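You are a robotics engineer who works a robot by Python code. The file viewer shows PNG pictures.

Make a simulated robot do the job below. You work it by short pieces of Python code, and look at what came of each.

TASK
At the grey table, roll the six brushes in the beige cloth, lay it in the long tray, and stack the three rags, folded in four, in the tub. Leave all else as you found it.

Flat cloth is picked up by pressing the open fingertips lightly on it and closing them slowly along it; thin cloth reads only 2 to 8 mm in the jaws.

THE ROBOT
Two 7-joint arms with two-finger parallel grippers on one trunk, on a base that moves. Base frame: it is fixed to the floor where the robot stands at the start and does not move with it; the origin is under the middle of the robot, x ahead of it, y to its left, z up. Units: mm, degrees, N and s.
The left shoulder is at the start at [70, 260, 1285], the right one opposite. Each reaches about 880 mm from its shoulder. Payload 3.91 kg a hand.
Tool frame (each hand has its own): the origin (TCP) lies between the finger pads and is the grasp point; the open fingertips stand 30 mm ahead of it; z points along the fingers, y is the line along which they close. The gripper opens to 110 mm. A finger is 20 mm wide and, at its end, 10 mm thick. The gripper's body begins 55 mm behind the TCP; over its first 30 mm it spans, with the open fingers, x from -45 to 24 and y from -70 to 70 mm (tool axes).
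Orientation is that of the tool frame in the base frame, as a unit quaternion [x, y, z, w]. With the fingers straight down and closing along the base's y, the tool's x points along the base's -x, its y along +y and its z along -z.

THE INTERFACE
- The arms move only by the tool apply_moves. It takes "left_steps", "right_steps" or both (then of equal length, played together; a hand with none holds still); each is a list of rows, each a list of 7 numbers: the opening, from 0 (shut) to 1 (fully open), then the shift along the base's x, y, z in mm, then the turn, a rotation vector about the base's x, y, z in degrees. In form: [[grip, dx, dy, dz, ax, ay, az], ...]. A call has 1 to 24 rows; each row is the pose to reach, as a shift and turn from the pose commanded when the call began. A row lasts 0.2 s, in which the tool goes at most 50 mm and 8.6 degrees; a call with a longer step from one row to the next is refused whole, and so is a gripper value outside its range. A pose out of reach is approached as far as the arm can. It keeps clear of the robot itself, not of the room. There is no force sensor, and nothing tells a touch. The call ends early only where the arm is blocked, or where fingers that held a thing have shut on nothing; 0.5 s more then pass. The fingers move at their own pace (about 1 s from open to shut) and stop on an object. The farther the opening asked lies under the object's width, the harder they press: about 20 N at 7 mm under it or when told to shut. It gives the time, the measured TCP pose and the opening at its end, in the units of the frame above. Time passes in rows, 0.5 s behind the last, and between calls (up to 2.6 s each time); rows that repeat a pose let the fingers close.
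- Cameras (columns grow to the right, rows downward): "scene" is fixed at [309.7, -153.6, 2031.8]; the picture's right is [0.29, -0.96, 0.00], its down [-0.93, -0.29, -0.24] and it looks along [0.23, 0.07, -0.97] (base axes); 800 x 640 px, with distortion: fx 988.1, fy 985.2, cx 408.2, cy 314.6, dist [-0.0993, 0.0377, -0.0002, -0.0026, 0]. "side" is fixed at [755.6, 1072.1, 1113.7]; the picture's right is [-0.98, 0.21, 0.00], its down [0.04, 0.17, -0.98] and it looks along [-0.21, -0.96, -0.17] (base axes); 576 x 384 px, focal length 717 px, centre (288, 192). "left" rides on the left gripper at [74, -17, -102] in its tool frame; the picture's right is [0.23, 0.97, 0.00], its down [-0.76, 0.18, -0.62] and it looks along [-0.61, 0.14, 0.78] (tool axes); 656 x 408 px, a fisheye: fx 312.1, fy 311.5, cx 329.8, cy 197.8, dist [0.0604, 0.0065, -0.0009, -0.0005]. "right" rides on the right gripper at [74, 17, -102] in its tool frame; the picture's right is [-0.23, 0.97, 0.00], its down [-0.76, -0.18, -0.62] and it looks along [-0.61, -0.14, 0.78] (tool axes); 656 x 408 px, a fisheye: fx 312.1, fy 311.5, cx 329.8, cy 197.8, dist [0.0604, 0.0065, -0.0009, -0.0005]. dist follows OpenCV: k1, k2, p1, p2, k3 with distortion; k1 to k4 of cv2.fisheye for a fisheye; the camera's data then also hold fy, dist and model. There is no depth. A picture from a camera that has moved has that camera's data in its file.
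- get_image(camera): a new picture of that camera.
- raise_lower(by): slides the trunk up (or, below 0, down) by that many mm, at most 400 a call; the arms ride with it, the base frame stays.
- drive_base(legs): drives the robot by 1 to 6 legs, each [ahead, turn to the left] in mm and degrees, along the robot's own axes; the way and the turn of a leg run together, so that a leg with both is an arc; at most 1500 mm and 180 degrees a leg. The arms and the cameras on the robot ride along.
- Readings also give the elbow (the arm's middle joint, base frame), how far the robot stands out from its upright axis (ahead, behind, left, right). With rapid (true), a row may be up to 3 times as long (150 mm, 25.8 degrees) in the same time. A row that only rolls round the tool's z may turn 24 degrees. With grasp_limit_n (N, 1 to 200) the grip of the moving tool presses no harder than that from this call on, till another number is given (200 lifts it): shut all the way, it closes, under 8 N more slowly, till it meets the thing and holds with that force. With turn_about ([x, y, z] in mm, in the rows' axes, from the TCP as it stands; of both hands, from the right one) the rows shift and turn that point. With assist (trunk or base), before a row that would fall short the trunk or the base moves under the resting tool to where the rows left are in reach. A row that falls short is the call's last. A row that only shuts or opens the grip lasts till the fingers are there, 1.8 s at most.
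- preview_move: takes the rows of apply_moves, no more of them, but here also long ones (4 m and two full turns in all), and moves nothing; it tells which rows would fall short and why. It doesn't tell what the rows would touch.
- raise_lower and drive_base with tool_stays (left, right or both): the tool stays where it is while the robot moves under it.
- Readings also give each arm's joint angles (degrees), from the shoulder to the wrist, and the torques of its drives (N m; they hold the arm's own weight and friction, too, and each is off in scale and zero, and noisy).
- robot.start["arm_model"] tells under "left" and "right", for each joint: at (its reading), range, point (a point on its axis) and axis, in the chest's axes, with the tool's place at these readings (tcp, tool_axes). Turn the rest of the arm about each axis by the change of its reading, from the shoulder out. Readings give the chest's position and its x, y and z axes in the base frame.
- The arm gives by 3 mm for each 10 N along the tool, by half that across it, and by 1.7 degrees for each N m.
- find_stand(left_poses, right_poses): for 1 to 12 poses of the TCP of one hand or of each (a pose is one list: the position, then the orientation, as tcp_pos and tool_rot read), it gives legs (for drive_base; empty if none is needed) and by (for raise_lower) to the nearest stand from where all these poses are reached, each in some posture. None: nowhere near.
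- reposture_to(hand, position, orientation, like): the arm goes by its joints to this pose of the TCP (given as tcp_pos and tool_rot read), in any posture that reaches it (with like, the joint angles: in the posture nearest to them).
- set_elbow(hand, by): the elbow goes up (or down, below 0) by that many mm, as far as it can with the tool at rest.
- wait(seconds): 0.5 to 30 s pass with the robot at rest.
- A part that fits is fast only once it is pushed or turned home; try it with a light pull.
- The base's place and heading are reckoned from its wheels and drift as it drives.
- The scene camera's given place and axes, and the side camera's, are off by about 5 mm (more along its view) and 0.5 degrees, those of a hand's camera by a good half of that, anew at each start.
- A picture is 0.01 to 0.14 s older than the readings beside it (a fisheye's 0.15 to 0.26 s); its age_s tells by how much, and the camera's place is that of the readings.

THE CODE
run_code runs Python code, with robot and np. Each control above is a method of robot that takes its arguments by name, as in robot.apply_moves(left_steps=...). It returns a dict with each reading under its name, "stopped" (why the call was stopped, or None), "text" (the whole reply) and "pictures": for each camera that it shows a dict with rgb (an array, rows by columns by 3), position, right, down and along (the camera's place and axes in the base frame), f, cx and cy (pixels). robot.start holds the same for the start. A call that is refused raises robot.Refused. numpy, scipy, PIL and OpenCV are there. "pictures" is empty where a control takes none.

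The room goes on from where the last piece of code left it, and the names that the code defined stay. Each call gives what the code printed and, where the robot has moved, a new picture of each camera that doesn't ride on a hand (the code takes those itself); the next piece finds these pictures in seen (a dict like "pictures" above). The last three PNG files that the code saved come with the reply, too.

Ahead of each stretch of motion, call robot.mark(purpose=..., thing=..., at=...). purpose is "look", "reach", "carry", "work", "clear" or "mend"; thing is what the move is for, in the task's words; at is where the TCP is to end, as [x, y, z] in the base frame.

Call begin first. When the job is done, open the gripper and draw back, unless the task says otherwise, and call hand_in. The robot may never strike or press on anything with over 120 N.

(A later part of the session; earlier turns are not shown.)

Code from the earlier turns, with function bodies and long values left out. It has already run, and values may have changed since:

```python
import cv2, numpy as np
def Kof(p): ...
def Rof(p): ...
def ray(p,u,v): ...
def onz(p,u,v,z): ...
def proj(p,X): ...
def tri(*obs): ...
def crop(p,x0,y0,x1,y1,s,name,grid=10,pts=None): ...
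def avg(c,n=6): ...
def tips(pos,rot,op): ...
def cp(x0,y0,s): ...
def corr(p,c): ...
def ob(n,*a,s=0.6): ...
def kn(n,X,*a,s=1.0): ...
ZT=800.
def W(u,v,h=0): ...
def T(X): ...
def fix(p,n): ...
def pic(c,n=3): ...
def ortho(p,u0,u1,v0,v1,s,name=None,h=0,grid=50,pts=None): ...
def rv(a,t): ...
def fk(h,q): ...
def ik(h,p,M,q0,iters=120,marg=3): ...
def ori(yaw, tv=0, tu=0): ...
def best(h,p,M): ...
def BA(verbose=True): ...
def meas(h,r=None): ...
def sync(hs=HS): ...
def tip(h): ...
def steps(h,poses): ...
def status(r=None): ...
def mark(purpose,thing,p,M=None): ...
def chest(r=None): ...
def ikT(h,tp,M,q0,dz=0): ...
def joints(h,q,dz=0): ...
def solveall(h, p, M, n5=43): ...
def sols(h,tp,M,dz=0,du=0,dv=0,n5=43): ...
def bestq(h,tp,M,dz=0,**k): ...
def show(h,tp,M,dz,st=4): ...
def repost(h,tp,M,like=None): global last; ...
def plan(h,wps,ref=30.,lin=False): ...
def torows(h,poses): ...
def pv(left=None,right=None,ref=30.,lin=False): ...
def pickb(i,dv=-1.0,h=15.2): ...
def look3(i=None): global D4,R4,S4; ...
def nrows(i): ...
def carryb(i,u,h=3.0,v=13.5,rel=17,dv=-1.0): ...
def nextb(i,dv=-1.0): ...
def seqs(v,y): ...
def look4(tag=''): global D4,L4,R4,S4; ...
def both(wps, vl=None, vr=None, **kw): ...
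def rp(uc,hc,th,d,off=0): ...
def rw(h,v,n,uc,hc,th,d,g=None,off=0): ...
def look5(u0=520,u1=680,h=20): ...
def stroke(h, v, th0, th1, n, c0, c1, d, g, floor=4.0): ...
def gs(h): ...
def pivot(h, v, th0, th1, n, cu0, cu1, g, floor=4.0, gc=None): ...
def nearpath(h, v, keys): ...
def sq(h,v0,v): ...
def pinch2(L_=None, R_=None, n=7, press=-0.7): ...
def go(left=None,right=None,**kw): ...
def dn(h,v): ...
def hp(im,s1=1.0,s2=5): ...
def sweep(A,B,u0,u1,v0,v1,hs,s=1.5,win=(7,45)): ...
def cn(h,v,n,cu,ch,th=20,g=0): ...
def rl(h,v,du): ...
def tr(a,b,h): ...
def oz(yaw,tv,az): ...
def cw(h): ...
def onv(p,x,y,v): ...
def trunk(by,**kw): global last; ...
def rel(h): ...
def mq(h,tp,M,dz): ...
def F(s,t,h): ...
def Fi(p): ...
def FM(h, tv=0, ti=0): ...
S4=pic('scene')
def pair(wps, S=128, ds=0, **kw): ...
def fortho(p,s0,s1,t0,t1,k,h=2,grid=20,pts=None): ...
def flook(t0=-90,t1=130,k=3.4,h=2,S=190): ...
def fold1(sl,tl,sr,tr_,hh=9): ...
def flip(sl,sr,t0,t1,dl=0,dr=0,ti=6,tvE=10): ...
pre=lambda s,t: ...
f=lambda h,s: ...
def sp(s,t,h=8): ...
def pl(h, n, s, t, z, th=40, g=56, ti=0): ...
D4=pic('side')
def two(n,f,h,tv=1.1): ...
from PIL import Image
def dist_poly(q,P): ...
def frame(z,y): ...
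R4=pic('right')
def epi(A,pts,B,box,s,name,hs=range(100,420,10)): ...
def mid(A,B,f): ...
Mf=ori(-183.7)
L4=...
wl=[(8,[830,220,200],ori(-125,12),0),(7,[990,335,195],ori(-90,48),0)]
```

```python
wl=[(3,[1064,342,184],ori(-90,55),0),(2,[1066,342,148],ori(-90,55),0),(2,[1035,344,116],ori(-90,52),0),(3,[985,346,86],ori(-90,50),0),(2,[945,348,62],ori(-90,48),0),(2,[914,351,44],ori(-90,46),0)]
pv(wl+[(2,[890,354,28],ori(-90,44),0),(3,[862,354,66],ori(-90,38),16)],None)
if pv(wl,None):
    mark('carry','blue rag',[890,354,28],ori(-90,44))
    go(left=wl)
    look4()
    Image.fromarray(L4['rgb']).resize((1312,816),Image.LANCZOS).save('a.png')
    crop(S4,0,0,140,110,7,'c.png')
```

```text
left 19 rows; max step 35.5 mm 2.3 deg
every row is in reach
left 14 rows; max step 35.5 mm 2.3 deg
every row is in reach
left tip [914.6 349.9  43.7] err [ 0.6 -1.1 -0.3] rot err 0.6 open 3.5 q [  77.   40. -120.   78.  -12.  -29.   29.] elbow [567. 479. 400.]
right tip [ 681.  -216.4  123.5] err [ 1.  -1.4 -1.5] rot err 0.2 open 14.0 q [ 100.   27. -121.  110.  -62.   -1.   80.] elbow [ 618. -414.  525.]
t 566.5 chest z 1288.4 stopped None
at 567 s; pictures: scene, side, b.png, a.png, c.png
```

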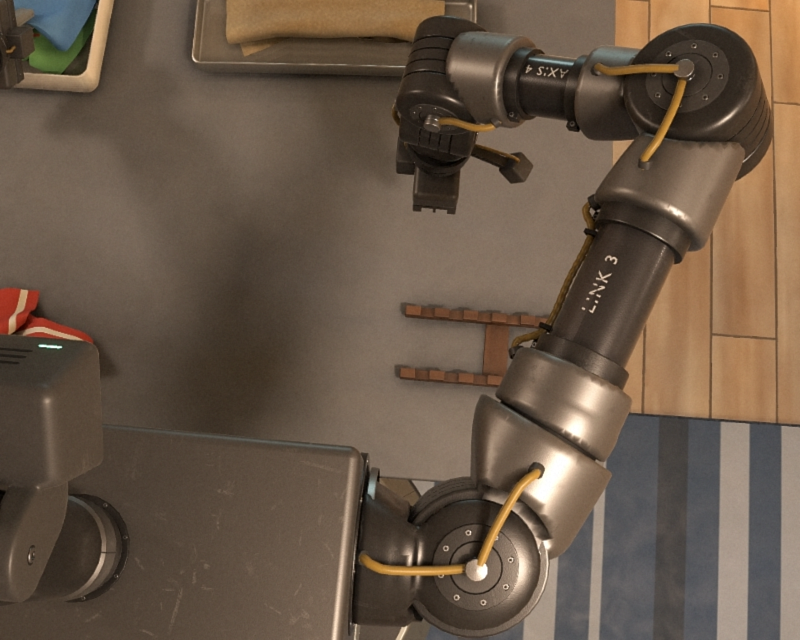

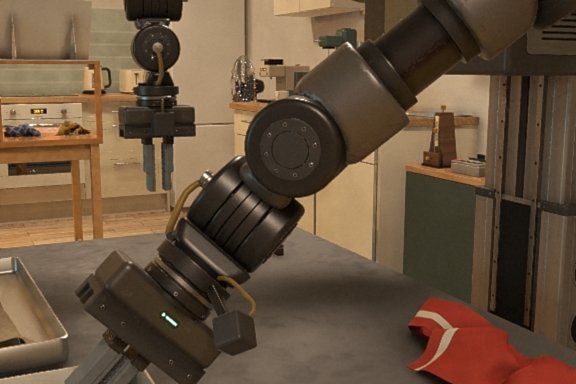

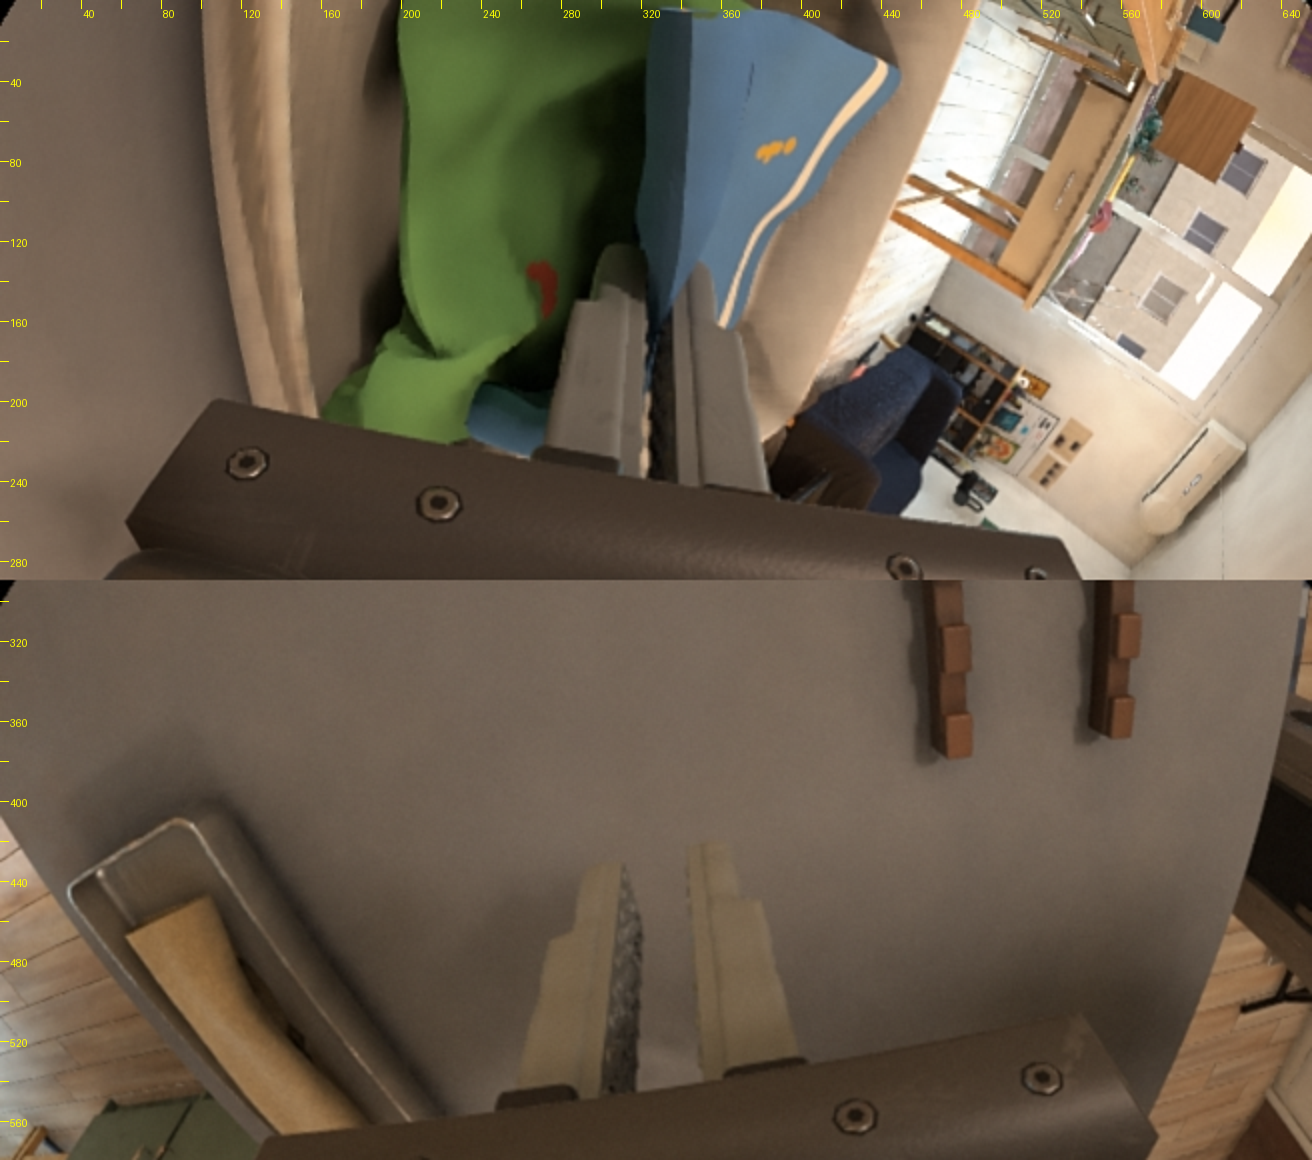

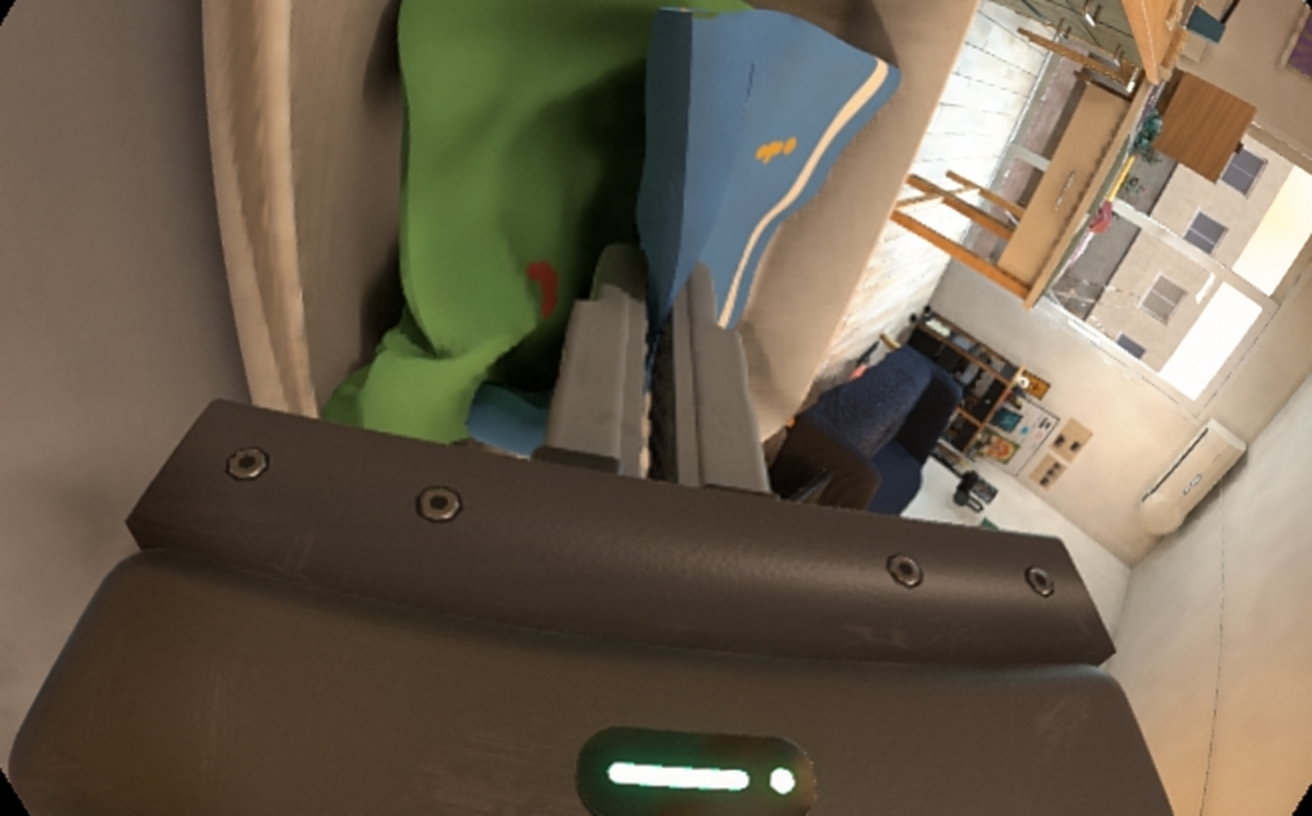

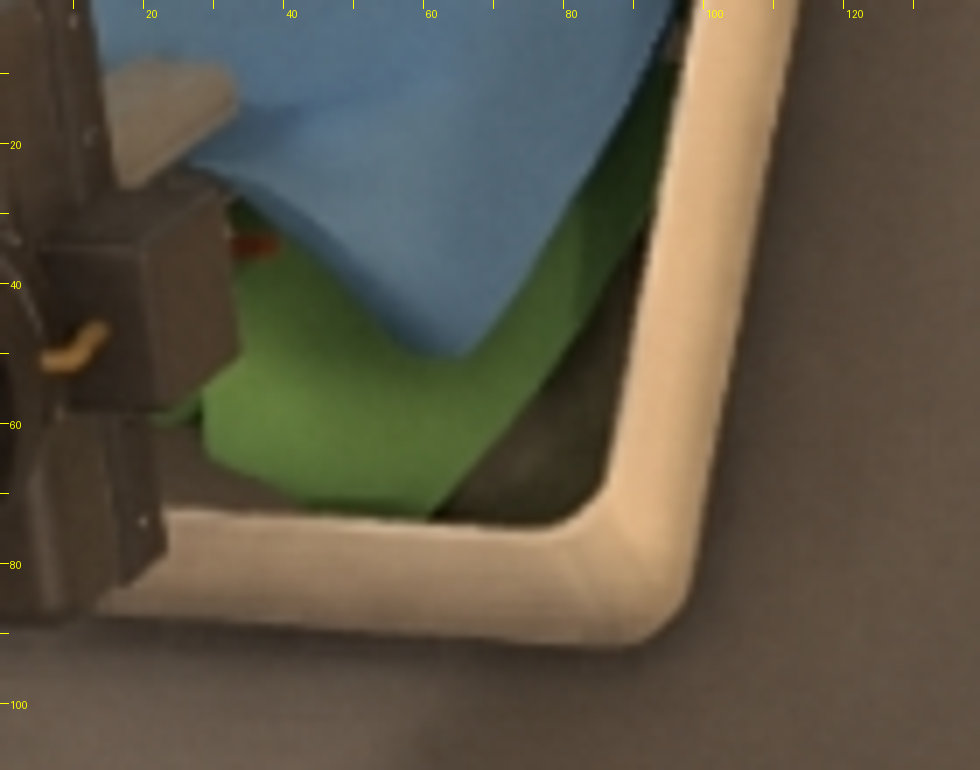

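```python
for h in (10,20,30,45):
    print(h,'far-left',np.round(T(onz(L4,449,36,ZT+h)),0),'far mid',np.round(T(onz(L4,384,125,ZT+h)),0),'far r',np.round(T(onz(L4,372,165,ZT+h)),0),'S end',np.round(T(onz(S4,64,50,ZT+h)),0),'S right',np.round(T(onz(S4,95,2,ZT+h)),0))
X,e=tri((S4,61,50),(L4,233,213)); print(np.round(T(X)),e)
X,e=tri((S4,29,60),(L4,195,178)); print(np.round(T(X)),e)
ortho(L4,800,1080,220,500,3,'a.png',18,20)
```

```text
10 far-left [1086.  404.   10.] far mid [1028.  322.   10.] far r [1033.  279.   10.] S end [888. 303.  10.] S right [965. 273.  10.]
20 far-left [1062.  406.   20.] far mid [1009.  330.   20.] far r [1013.  291.   20.] S end [883. 299.  20.] S right [959. 269.  20.]
30 far-left [1038.  407.   30.] far mid [990. 339.  30.] far r [994. 304.  30.] S end [878. 295.  30.] S right [953. 265.  30.]
45 far-left [1002.  409.   45.] far mid [962. 352.  45.] far r [965. 322.  45.] S end [871. 288.  45.] S right [945. 259.  45.]
[881. 302.  22.] [1.1 1.1]
[857. 339.  30.] [2.6 2.6]
at 567 s; pictures: a.png
```

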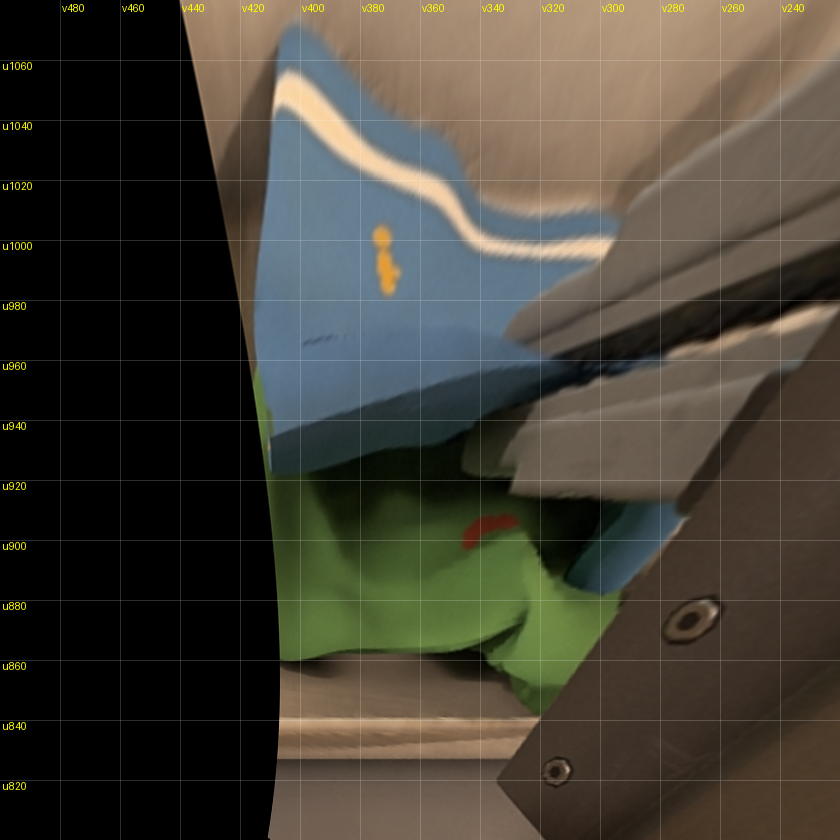

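```python
wl=[(3,[890,363,27],ori(-90,44),0),(2,[890,363,27],ori(-90,44),17),(3,[864,363,58],ori(-90,40),17),(5,[850,375,150],ori(-90,15),30)]
if pv(wl,None):
    mark('carry','blue rag',[890,363,27],ori(-90,44))
    go(left=wl[:1],quiet=True)
    mark('clear','blue rag',[850,375,150],ori(-90,15))
    go(left=wl[1:])
    look4()
    Image.fromarray(L4['rgb']).resize((1312,816),Image.LANCZOS).save('a.png')
    ortho(L4,800,1080,220,500,3,'b.png',18,20)
    crop(S4,0,0,140,110,7,'c.png')
```

```text
left 13 rows; max step 23.7 mm 5.0 deg
every row is in reach
left tip [850.8 374.6 149.7] err [ 0.8 -0.4 -0.3] rot err 0.5 open 30.4 q [  97.   40. -117.   79.  -58.    1.   40.] elbow [578. 477. 507.]
right tip [ 681.  -216.1  123.6] err [ 1.  -1.1 -1.4] rot err 0.2 open 14.0 q [ 100.   27. -121.  110.  -62.   -1.   80.] elbow [ 618. -414.  525.]
t 570.9 chest z 1287.6 stopped None
at 571 s; pictures: scene, side, a.png, b.png, c.png
```

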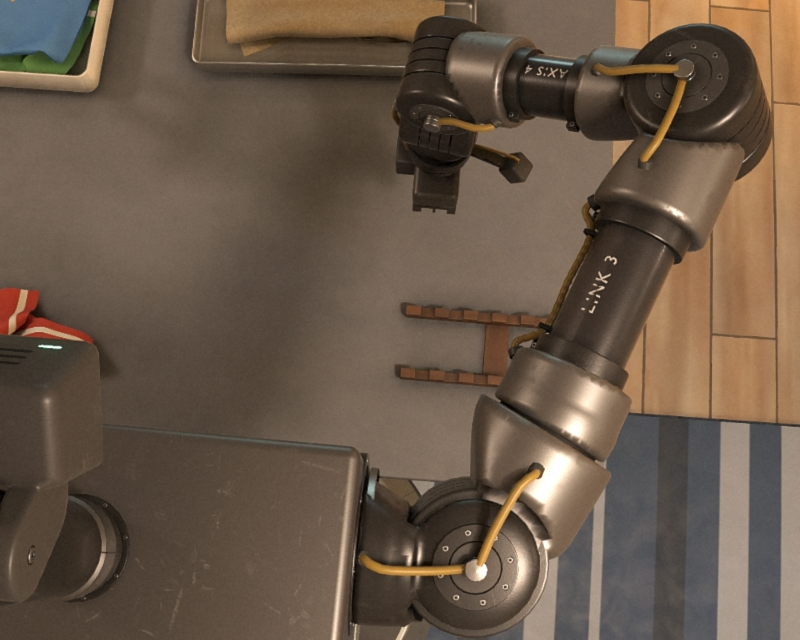

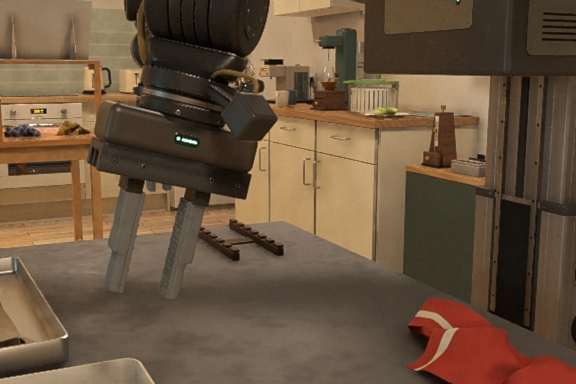

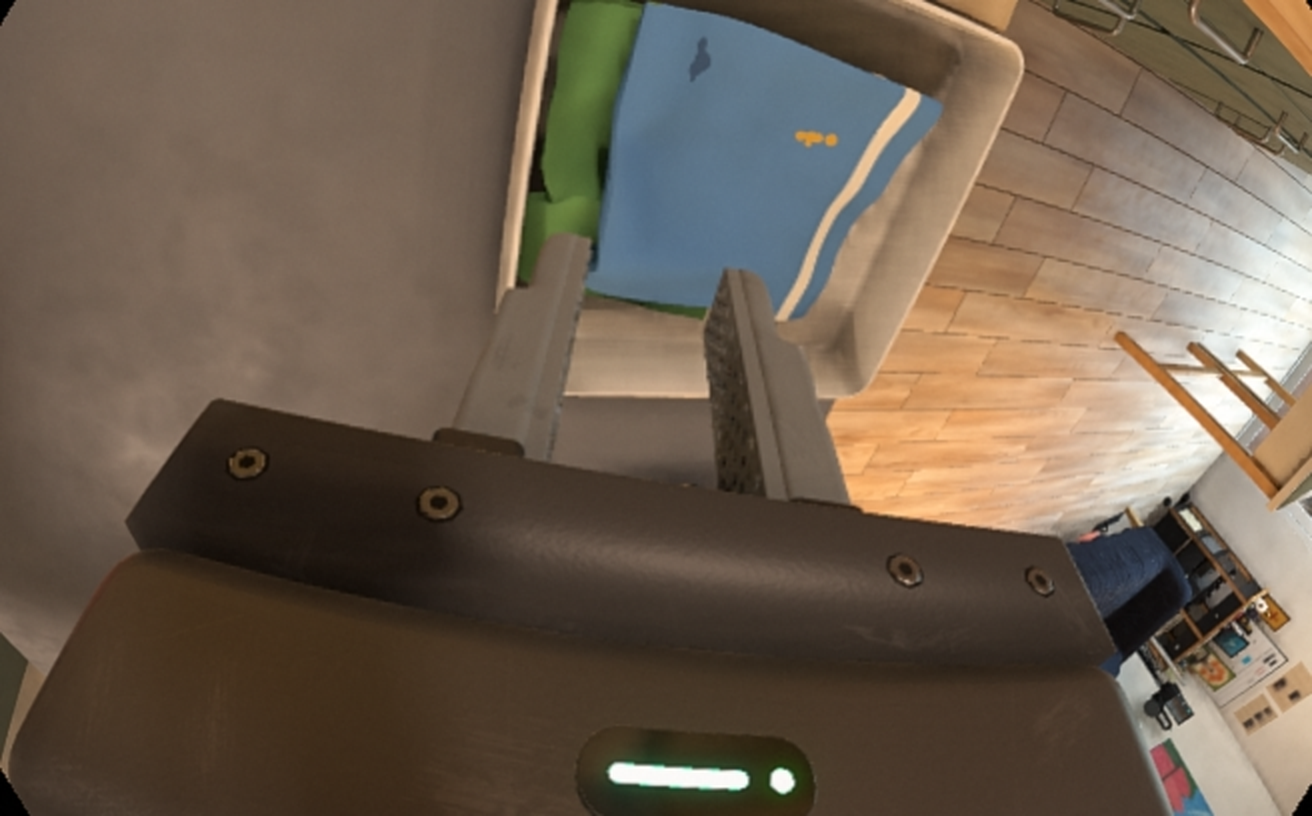

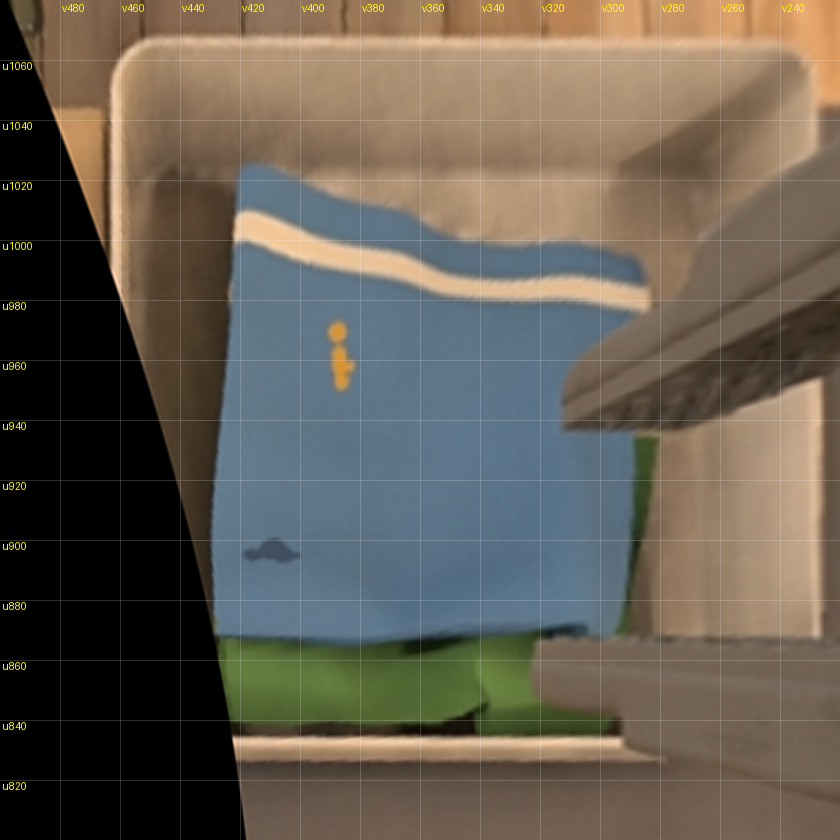

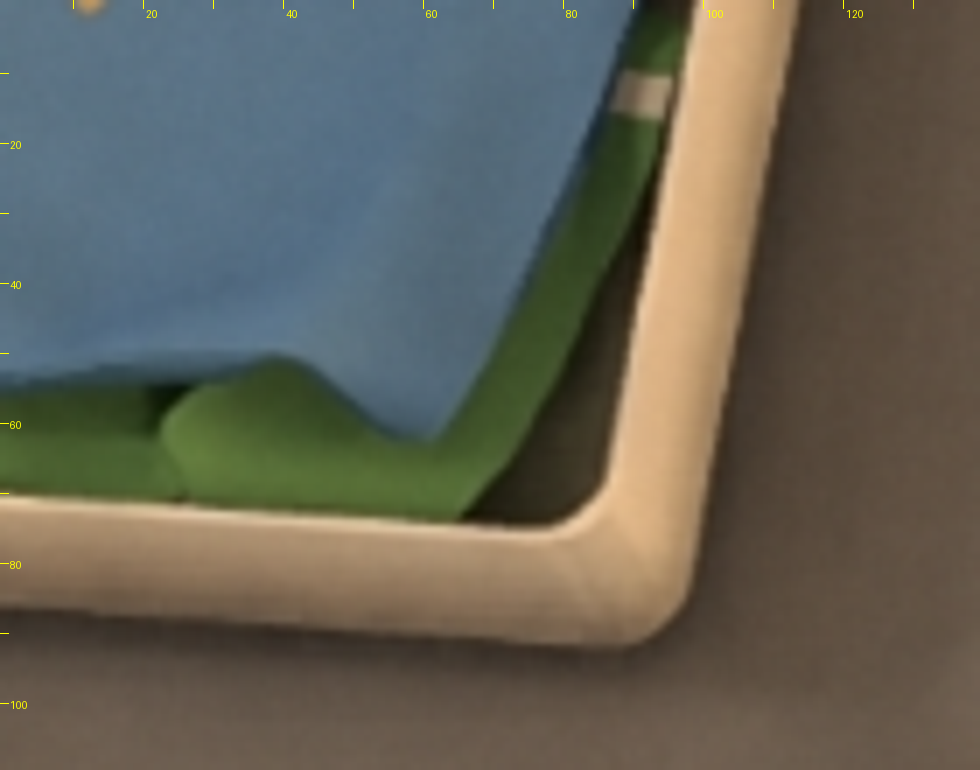

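```python
wl=[(11,[600,290,130],ori(-175,0),44)]
if pv(wl,None):
    mark('reach','red rag',[600,290,130],ori(-175))
    go(left=wl)
    look4()
    Image.fromarray(L4['rgb']).resize((1312,816),Image.LANCZOS).save('a.png')
    ortho(L4,380,620,150,430,4,'b.png',10,20)
    crop(D4,390,280,576,384,6,'c.png')
```

```text
left 11 rows; max step 23.7 mm 7.8 deg
every row is in reach
left tip [600.9 290.  129.8] err [ 0.9 -0.  -0.2] rot err 0.4 open 44.5 q [ 101.   43. -123.  128.  -65.   -8.   -4.] elbow [563. 494. 522.]
right tip [ 681.1 -216.2  123.5] err [ 1.1 -1.2 -1.5] rot err 0.2 open 14.0 q [ 100.   27. -121.  110.  -62.   -1.   80.] elbow [ 617. -415.  525.]
t 573.8 chest z 1286.7 stopped None
at 574 s; pictures: scene, side, a.png, b.png, c.png
```

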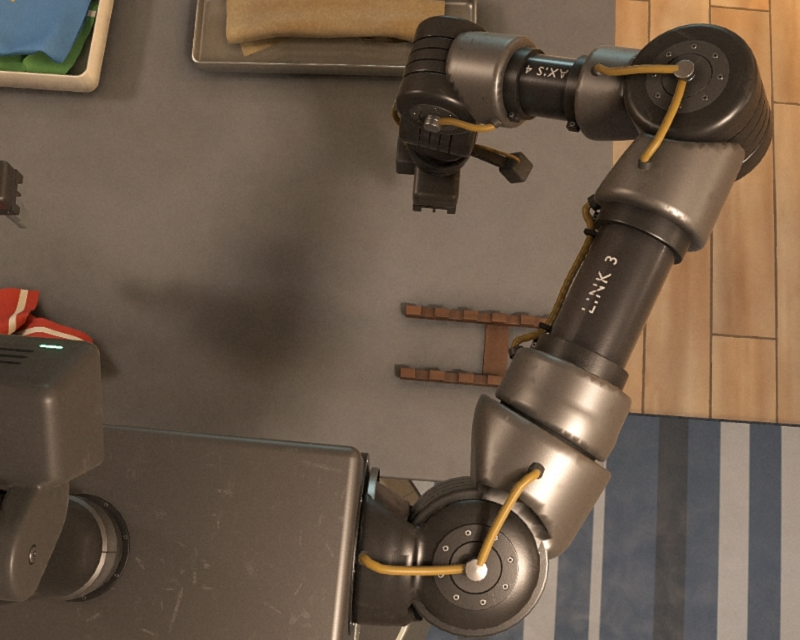

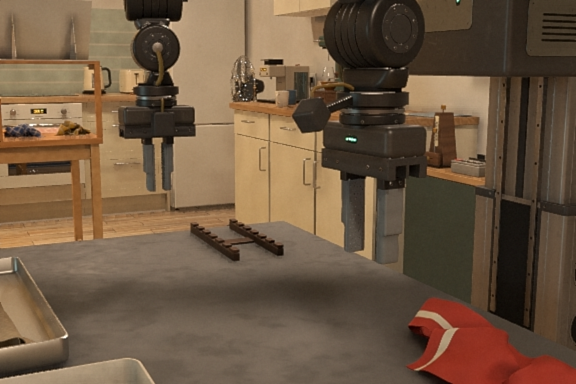

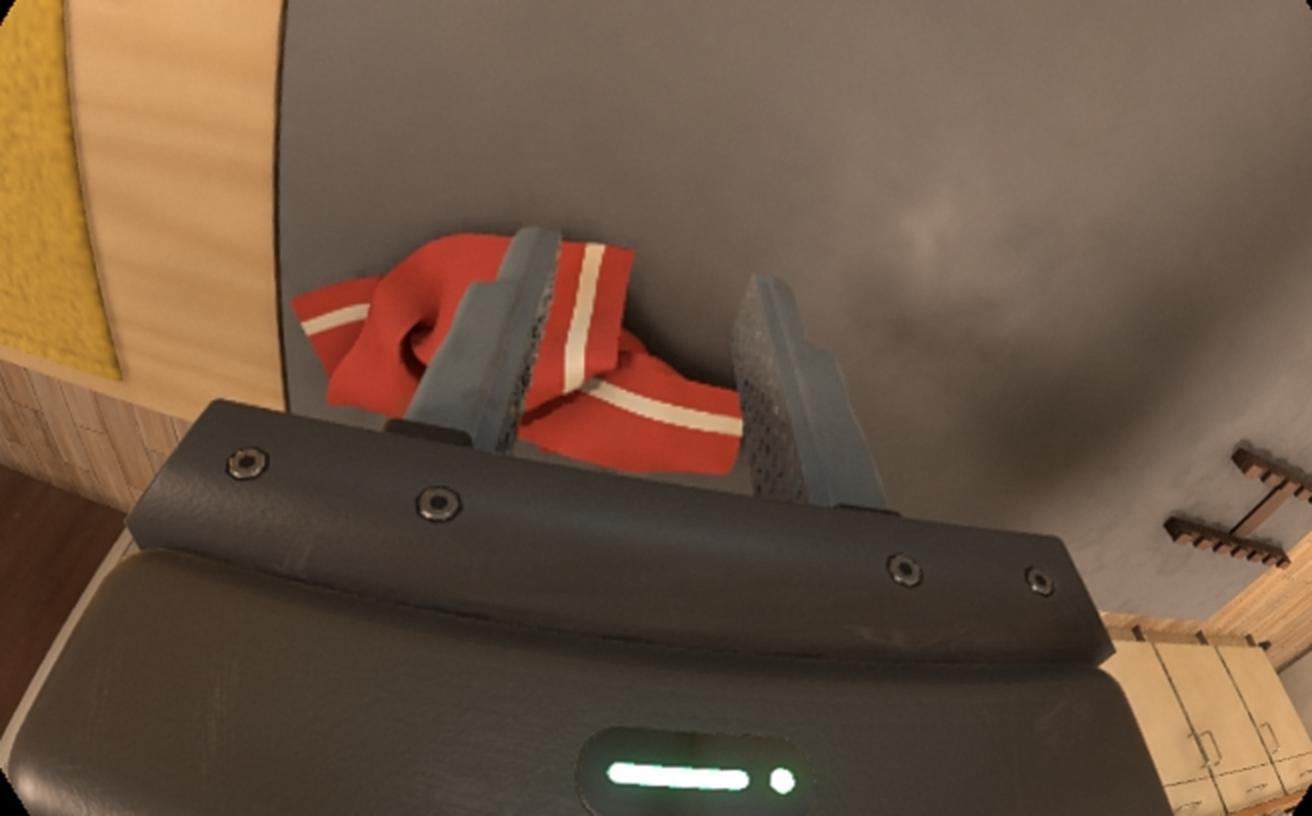

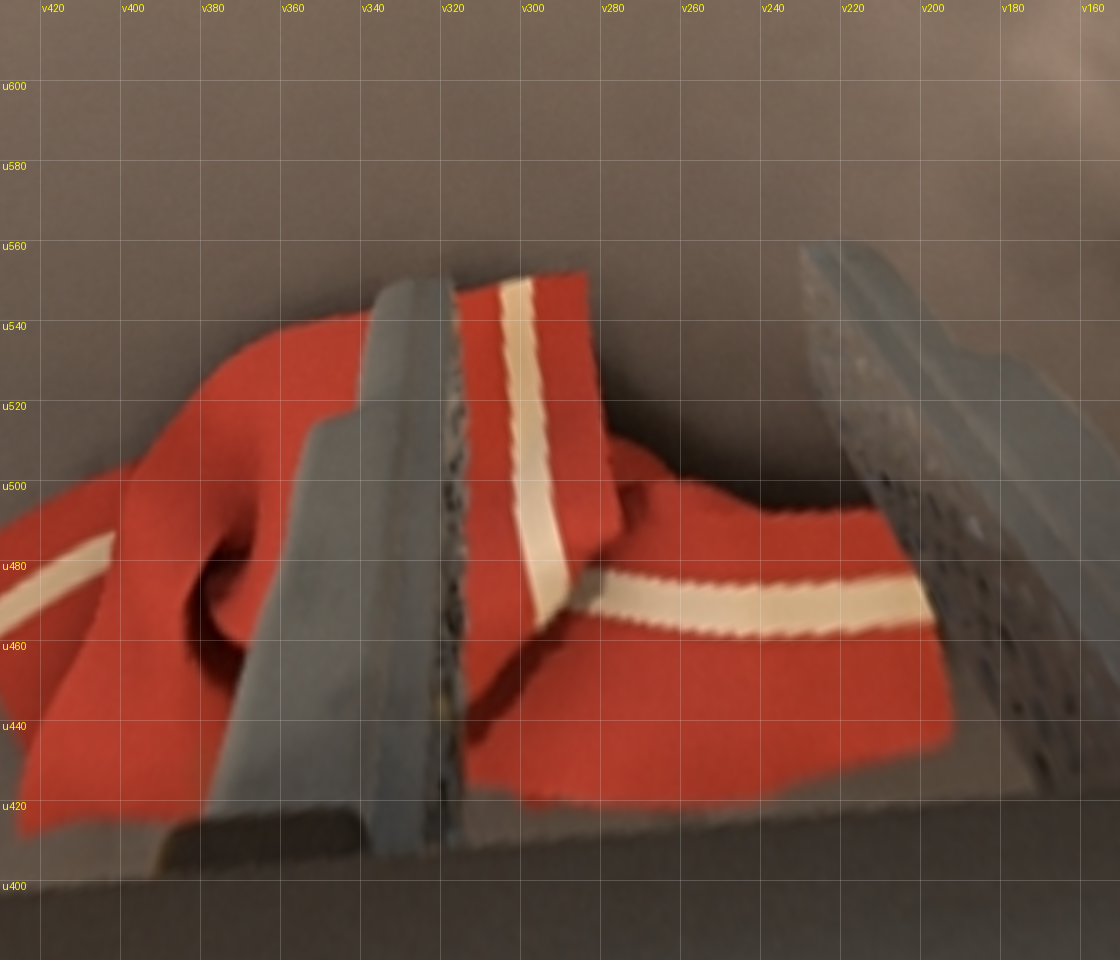

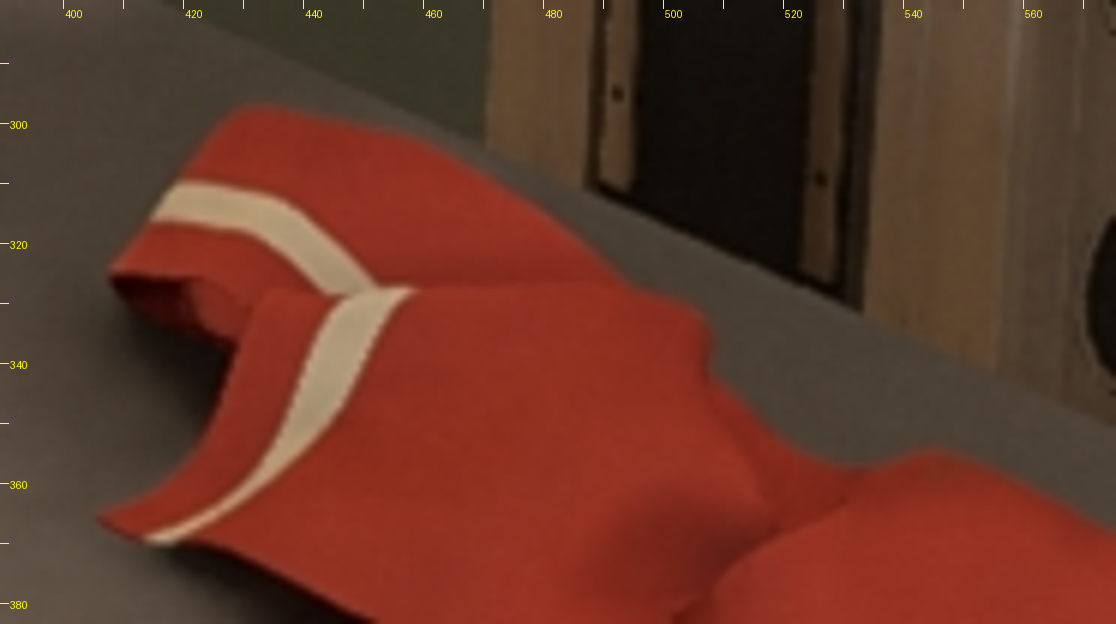

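```python
crop(L4,250,100,340,210,9,'a.png')
crop(S4,0,280,60,340,12,'b.png')
for nm,a in [('corner',((L4,317.3,125.5),(D4,405.5,366),(S4,39,291))),('stripe end',((L4,298,122),(D4,416,369.5),(S4,24,290))),('hem bend',((L4,308,184),(D4,434,328))),('stripe bend',((L4,286,194),(D4,453,328)))]:
    X,e=tri(*a); print(nm,np.round(T(X),1),e)
def match(A,pts,B,poly,hs=np.arange(-2,60,0.5)):
    poly=np.array(poly,float)
    for x,y in pts:
        ds=[dist_poly(proj(B,onz(A,x,y,ZT+h))[0],poly) for h in hs]; h=hs[np.argmin(ds)]
        print((x,y),np.round(T(onz(A,x,y,ZT+h)),1),round(min(ds),1))
print('hem'); match(L4,[(315.5,137),(313.5,150),(311.5,162),(310,175)],D4,[(405.5,366),(414,362),(422,354),(427,342),(431,331)])
print('side'); match(L4,[(283,120.5),(250,118),(235,117)],D4,[(405.5,366),(413,370),(425,371),(438,377),(452,384),(480,398)])
```

```text
corner [549.6 281.2   0.4] [2.7 1.5 1.3]
stripe end [548.9 299.4   3.6] [2.4 1.6 0.8]
hem bend [508.9 276.2  35.5] [3. 3.]
stripe bend [495.7 292.5  39.6] [3.7 3.7]
hem
(315.5, 137) [537.1 280.9   4.5] 0.0
(313.5, 150) [527.5 279.6  12. ] 0.1
(311.5, 162) [521.8 279.1  24. ] 0.0
(310, 175) [514.2 277.8  33.5] 2.6
side
(283, 120.5) [543.8 313.8   3.5] 0.1
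(250, 118) [537.  343.7   2.5] 0.1
(235, 117) [533.5 357.8   1.5] 0.1
at 574 s; pictures: a.png, b.png
```

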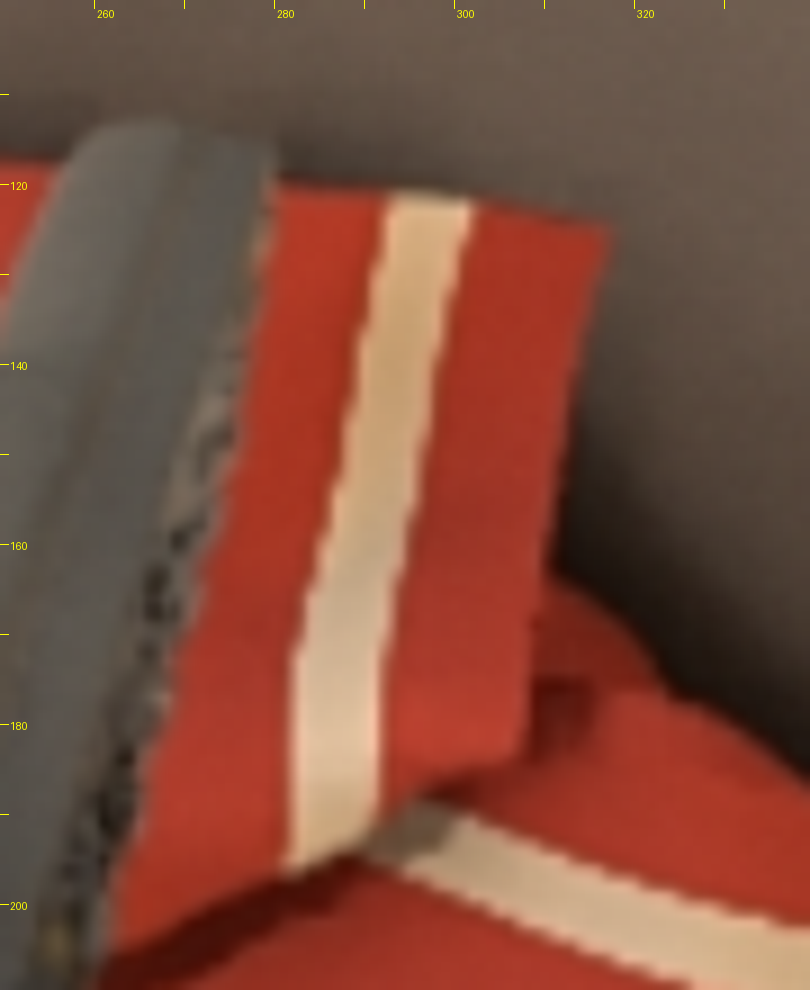

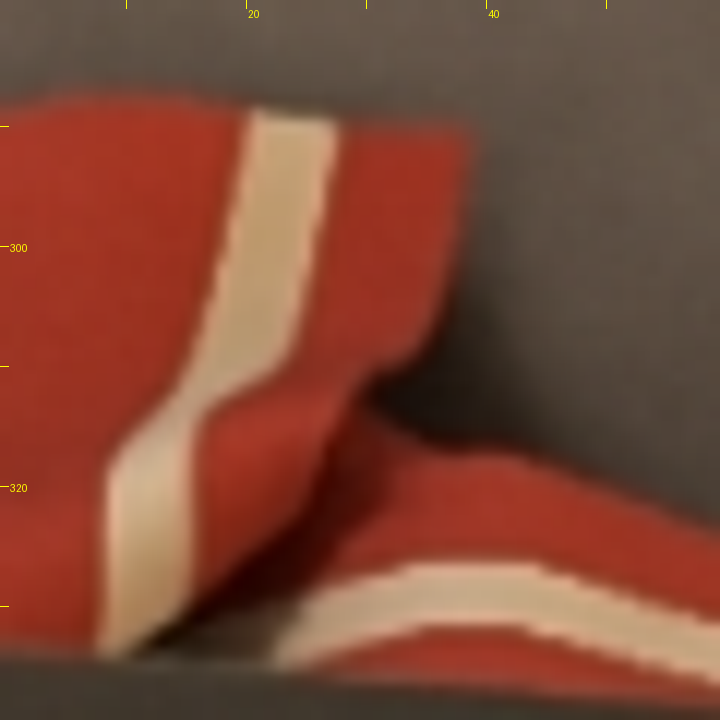

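```python
Mr=ori(-170); c=[531.0,307.3]
wl=[(4,[c[0]+6,c[1]-1,32],Mr,44),(2,[c[0],c[1],8],Mr,44),(2,[c[0],c[1],-1.1],Mr,44),(1,)]
if pv(wl,None):
    mark('reach','red rag',[c[0],c[1],0],Mr)
    go(left=wl)
    L4=pic('left'); crop(L4,180,40,480,260,4,'a.png')
```

```text
left 9 rows; max step 38.7 mm 1.3 deg
every row is in reach
left tip [532.2 305.9   2.2] err [ 1.2 -1.4  3.3] rot err 0.9 open 43.3 q [  78.   46. -124.  124.  -58.  -29.   -8.] elbow [543. 510. 409.]
right tip [ 680.6 -217.2  123.3] err [ 0.6 -2.2 -1.7] rot err 0.3 open 14.0 q [ 100.   27. -121.  110.  -62.   -1.   80.] elbow [ 618. -414.  525.]
t 575.9 chest z 1288.3 stopped None
at 576 s; pictures: scene, side, a.png
```

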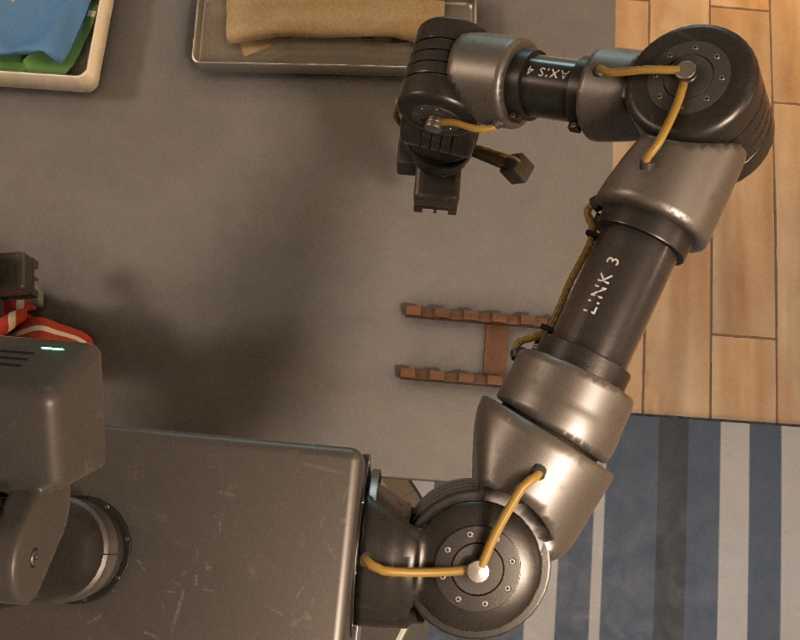

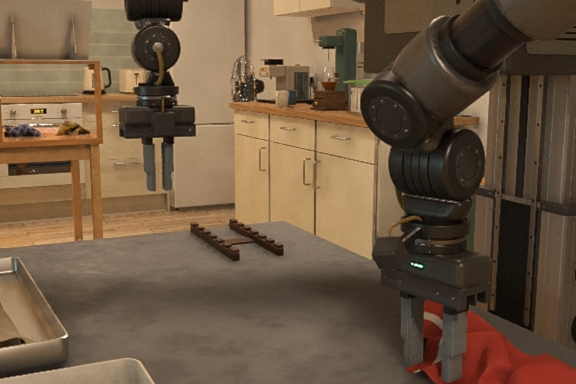

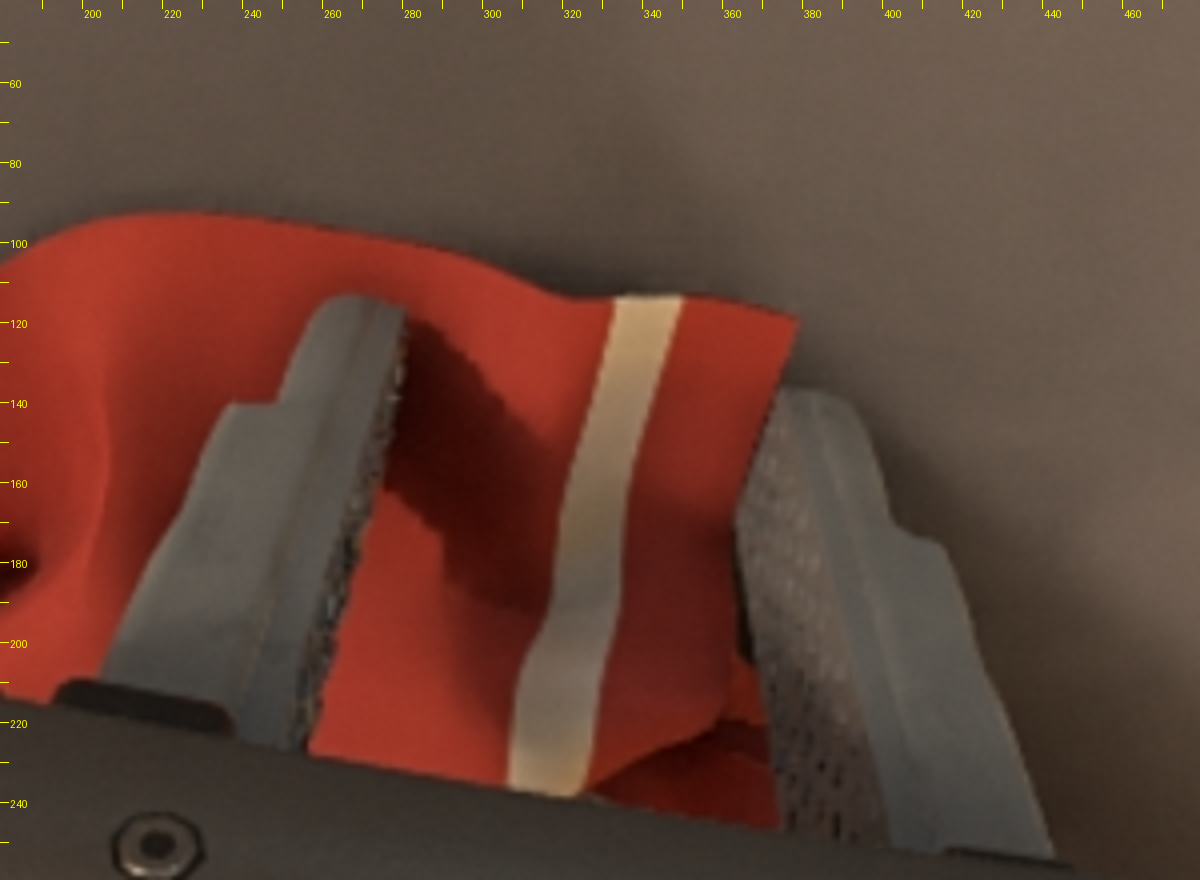

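```python
go(left=[(5,[c[0],c[1],-0.6],Mr,6),(1,[c[0],c[1],1.5],Mr,0),(2,[c[0],c[1],3.5],Mr,0)])
L4=pic('left'); crop(L4,180,40,480,260,4,'a.png'); D4=pic('side'); crop(D4,380,280,520,384,7,'b.png')
```

```text
left tip [532.  306.7   3.6] err [ 1.  -0.6  0.1] rot err 0.4 open 4.7 q [  78.   47. -124.  125.  -57.  -29.   -9.] elbow [539. 515. 410.]
right tip [ 680.9 -216.6  123.6] err [ 0.9 -1.6 -1.4] rot err 0.2 open 14.0 q [ 100.   27. -121.  110.  -62.   -1.   80.] elbow [ 618. -414.  525.]
t 578.9 chest z 1288.1 stopped None
at 579 s; pictures: scene, side, a.png, b.png
```

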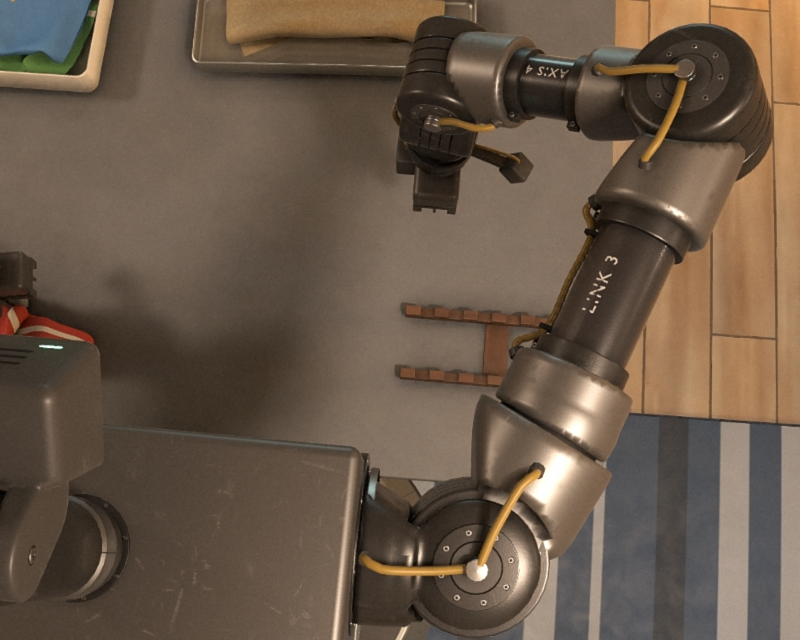

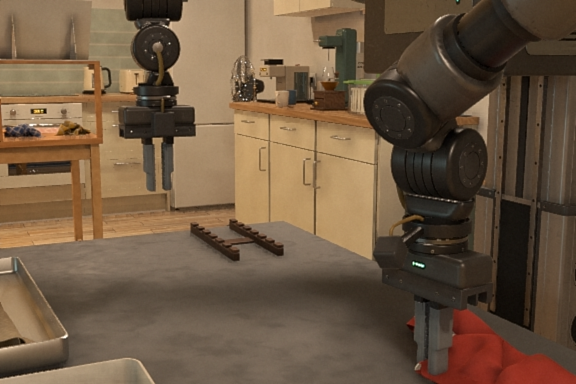

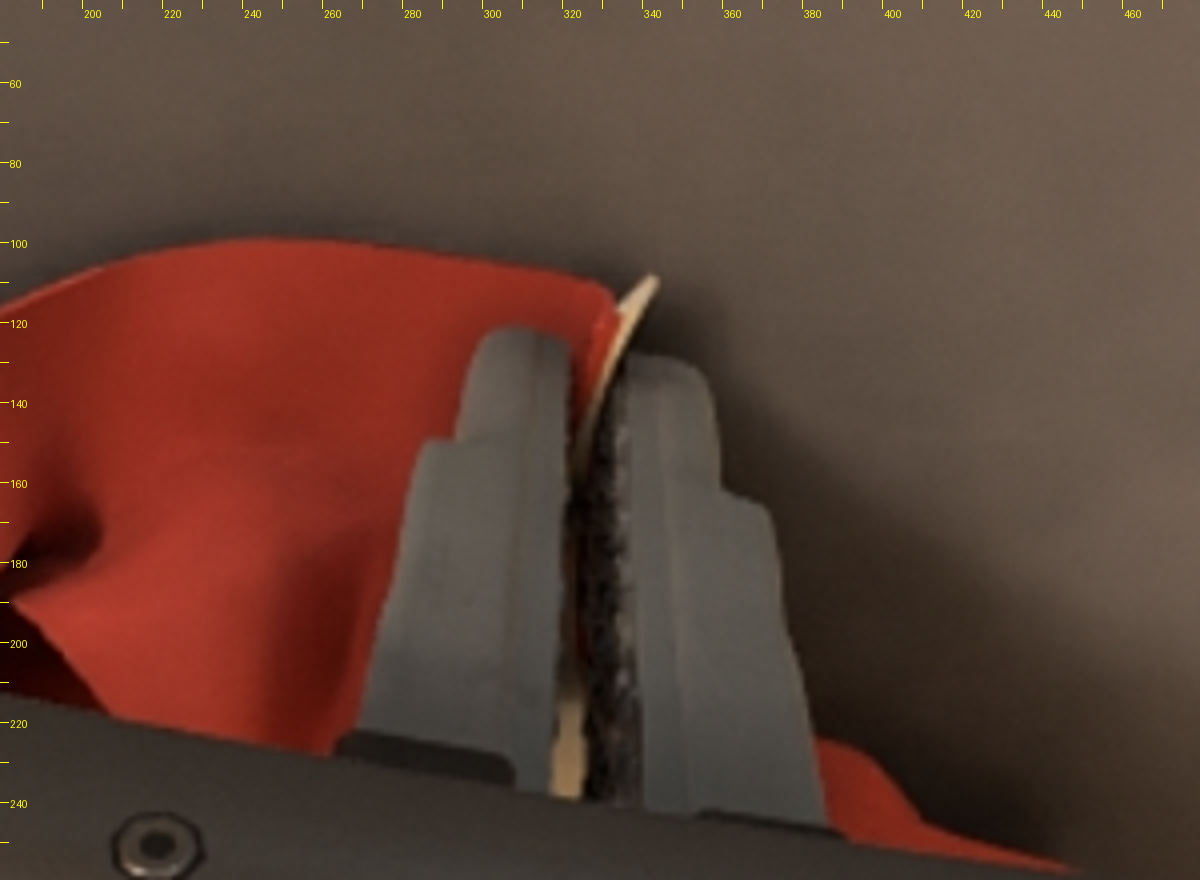

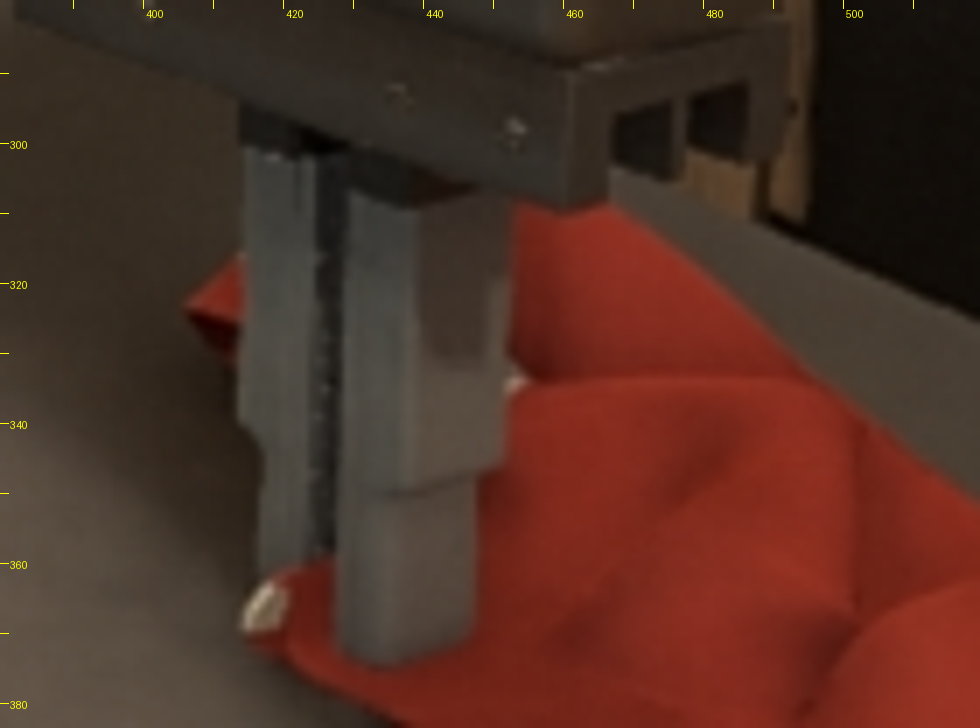

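```python
wl=[(5,[555,300,130],ori(-160),0),(6,[630,245,300],ori(-130),0),(6,[700,120,405],ori(-90),0),(2,)]
wr=[(8,),(11,[665,-70,235],ori(90,0,65),30)]
if pv(wl,wr):
    mark('carry','red rag',[700,120,405],ori(-90))
    go(left=wl,right=wr)
    robot.wait(seconds=2)
    look4()
    crop(S4,0,0,220,220,4,'a.png')
    crop(D4,110,0,290,330,3,'c.png')
```

```text
left 19 rows; max step 39.1 mm 6.7 deg
right 19 rows; max step 23.2 mm 5.9 deg
every row is in reach
left tip [701.  118.9 404.8] err [ 1.  -1.1 -0.2] rot err 0.5 open 3.1 q [ 132.   15. -114.  100.  -70.   38.   83.] elbow [558. 325. 722.]
right tip [666.3 -71.3 234. ] err [ 1.3 -1.3 -1. ] rot err 0.3 open 30.0 q [  80.   49. -102.  115.  -16.   16.   65.] elbow [ 538. -530.  429.]
t 583.9 chest z 1288.2 stopped None
at 586 s; pictures: scene, side, b.png, a.png, c.png
```

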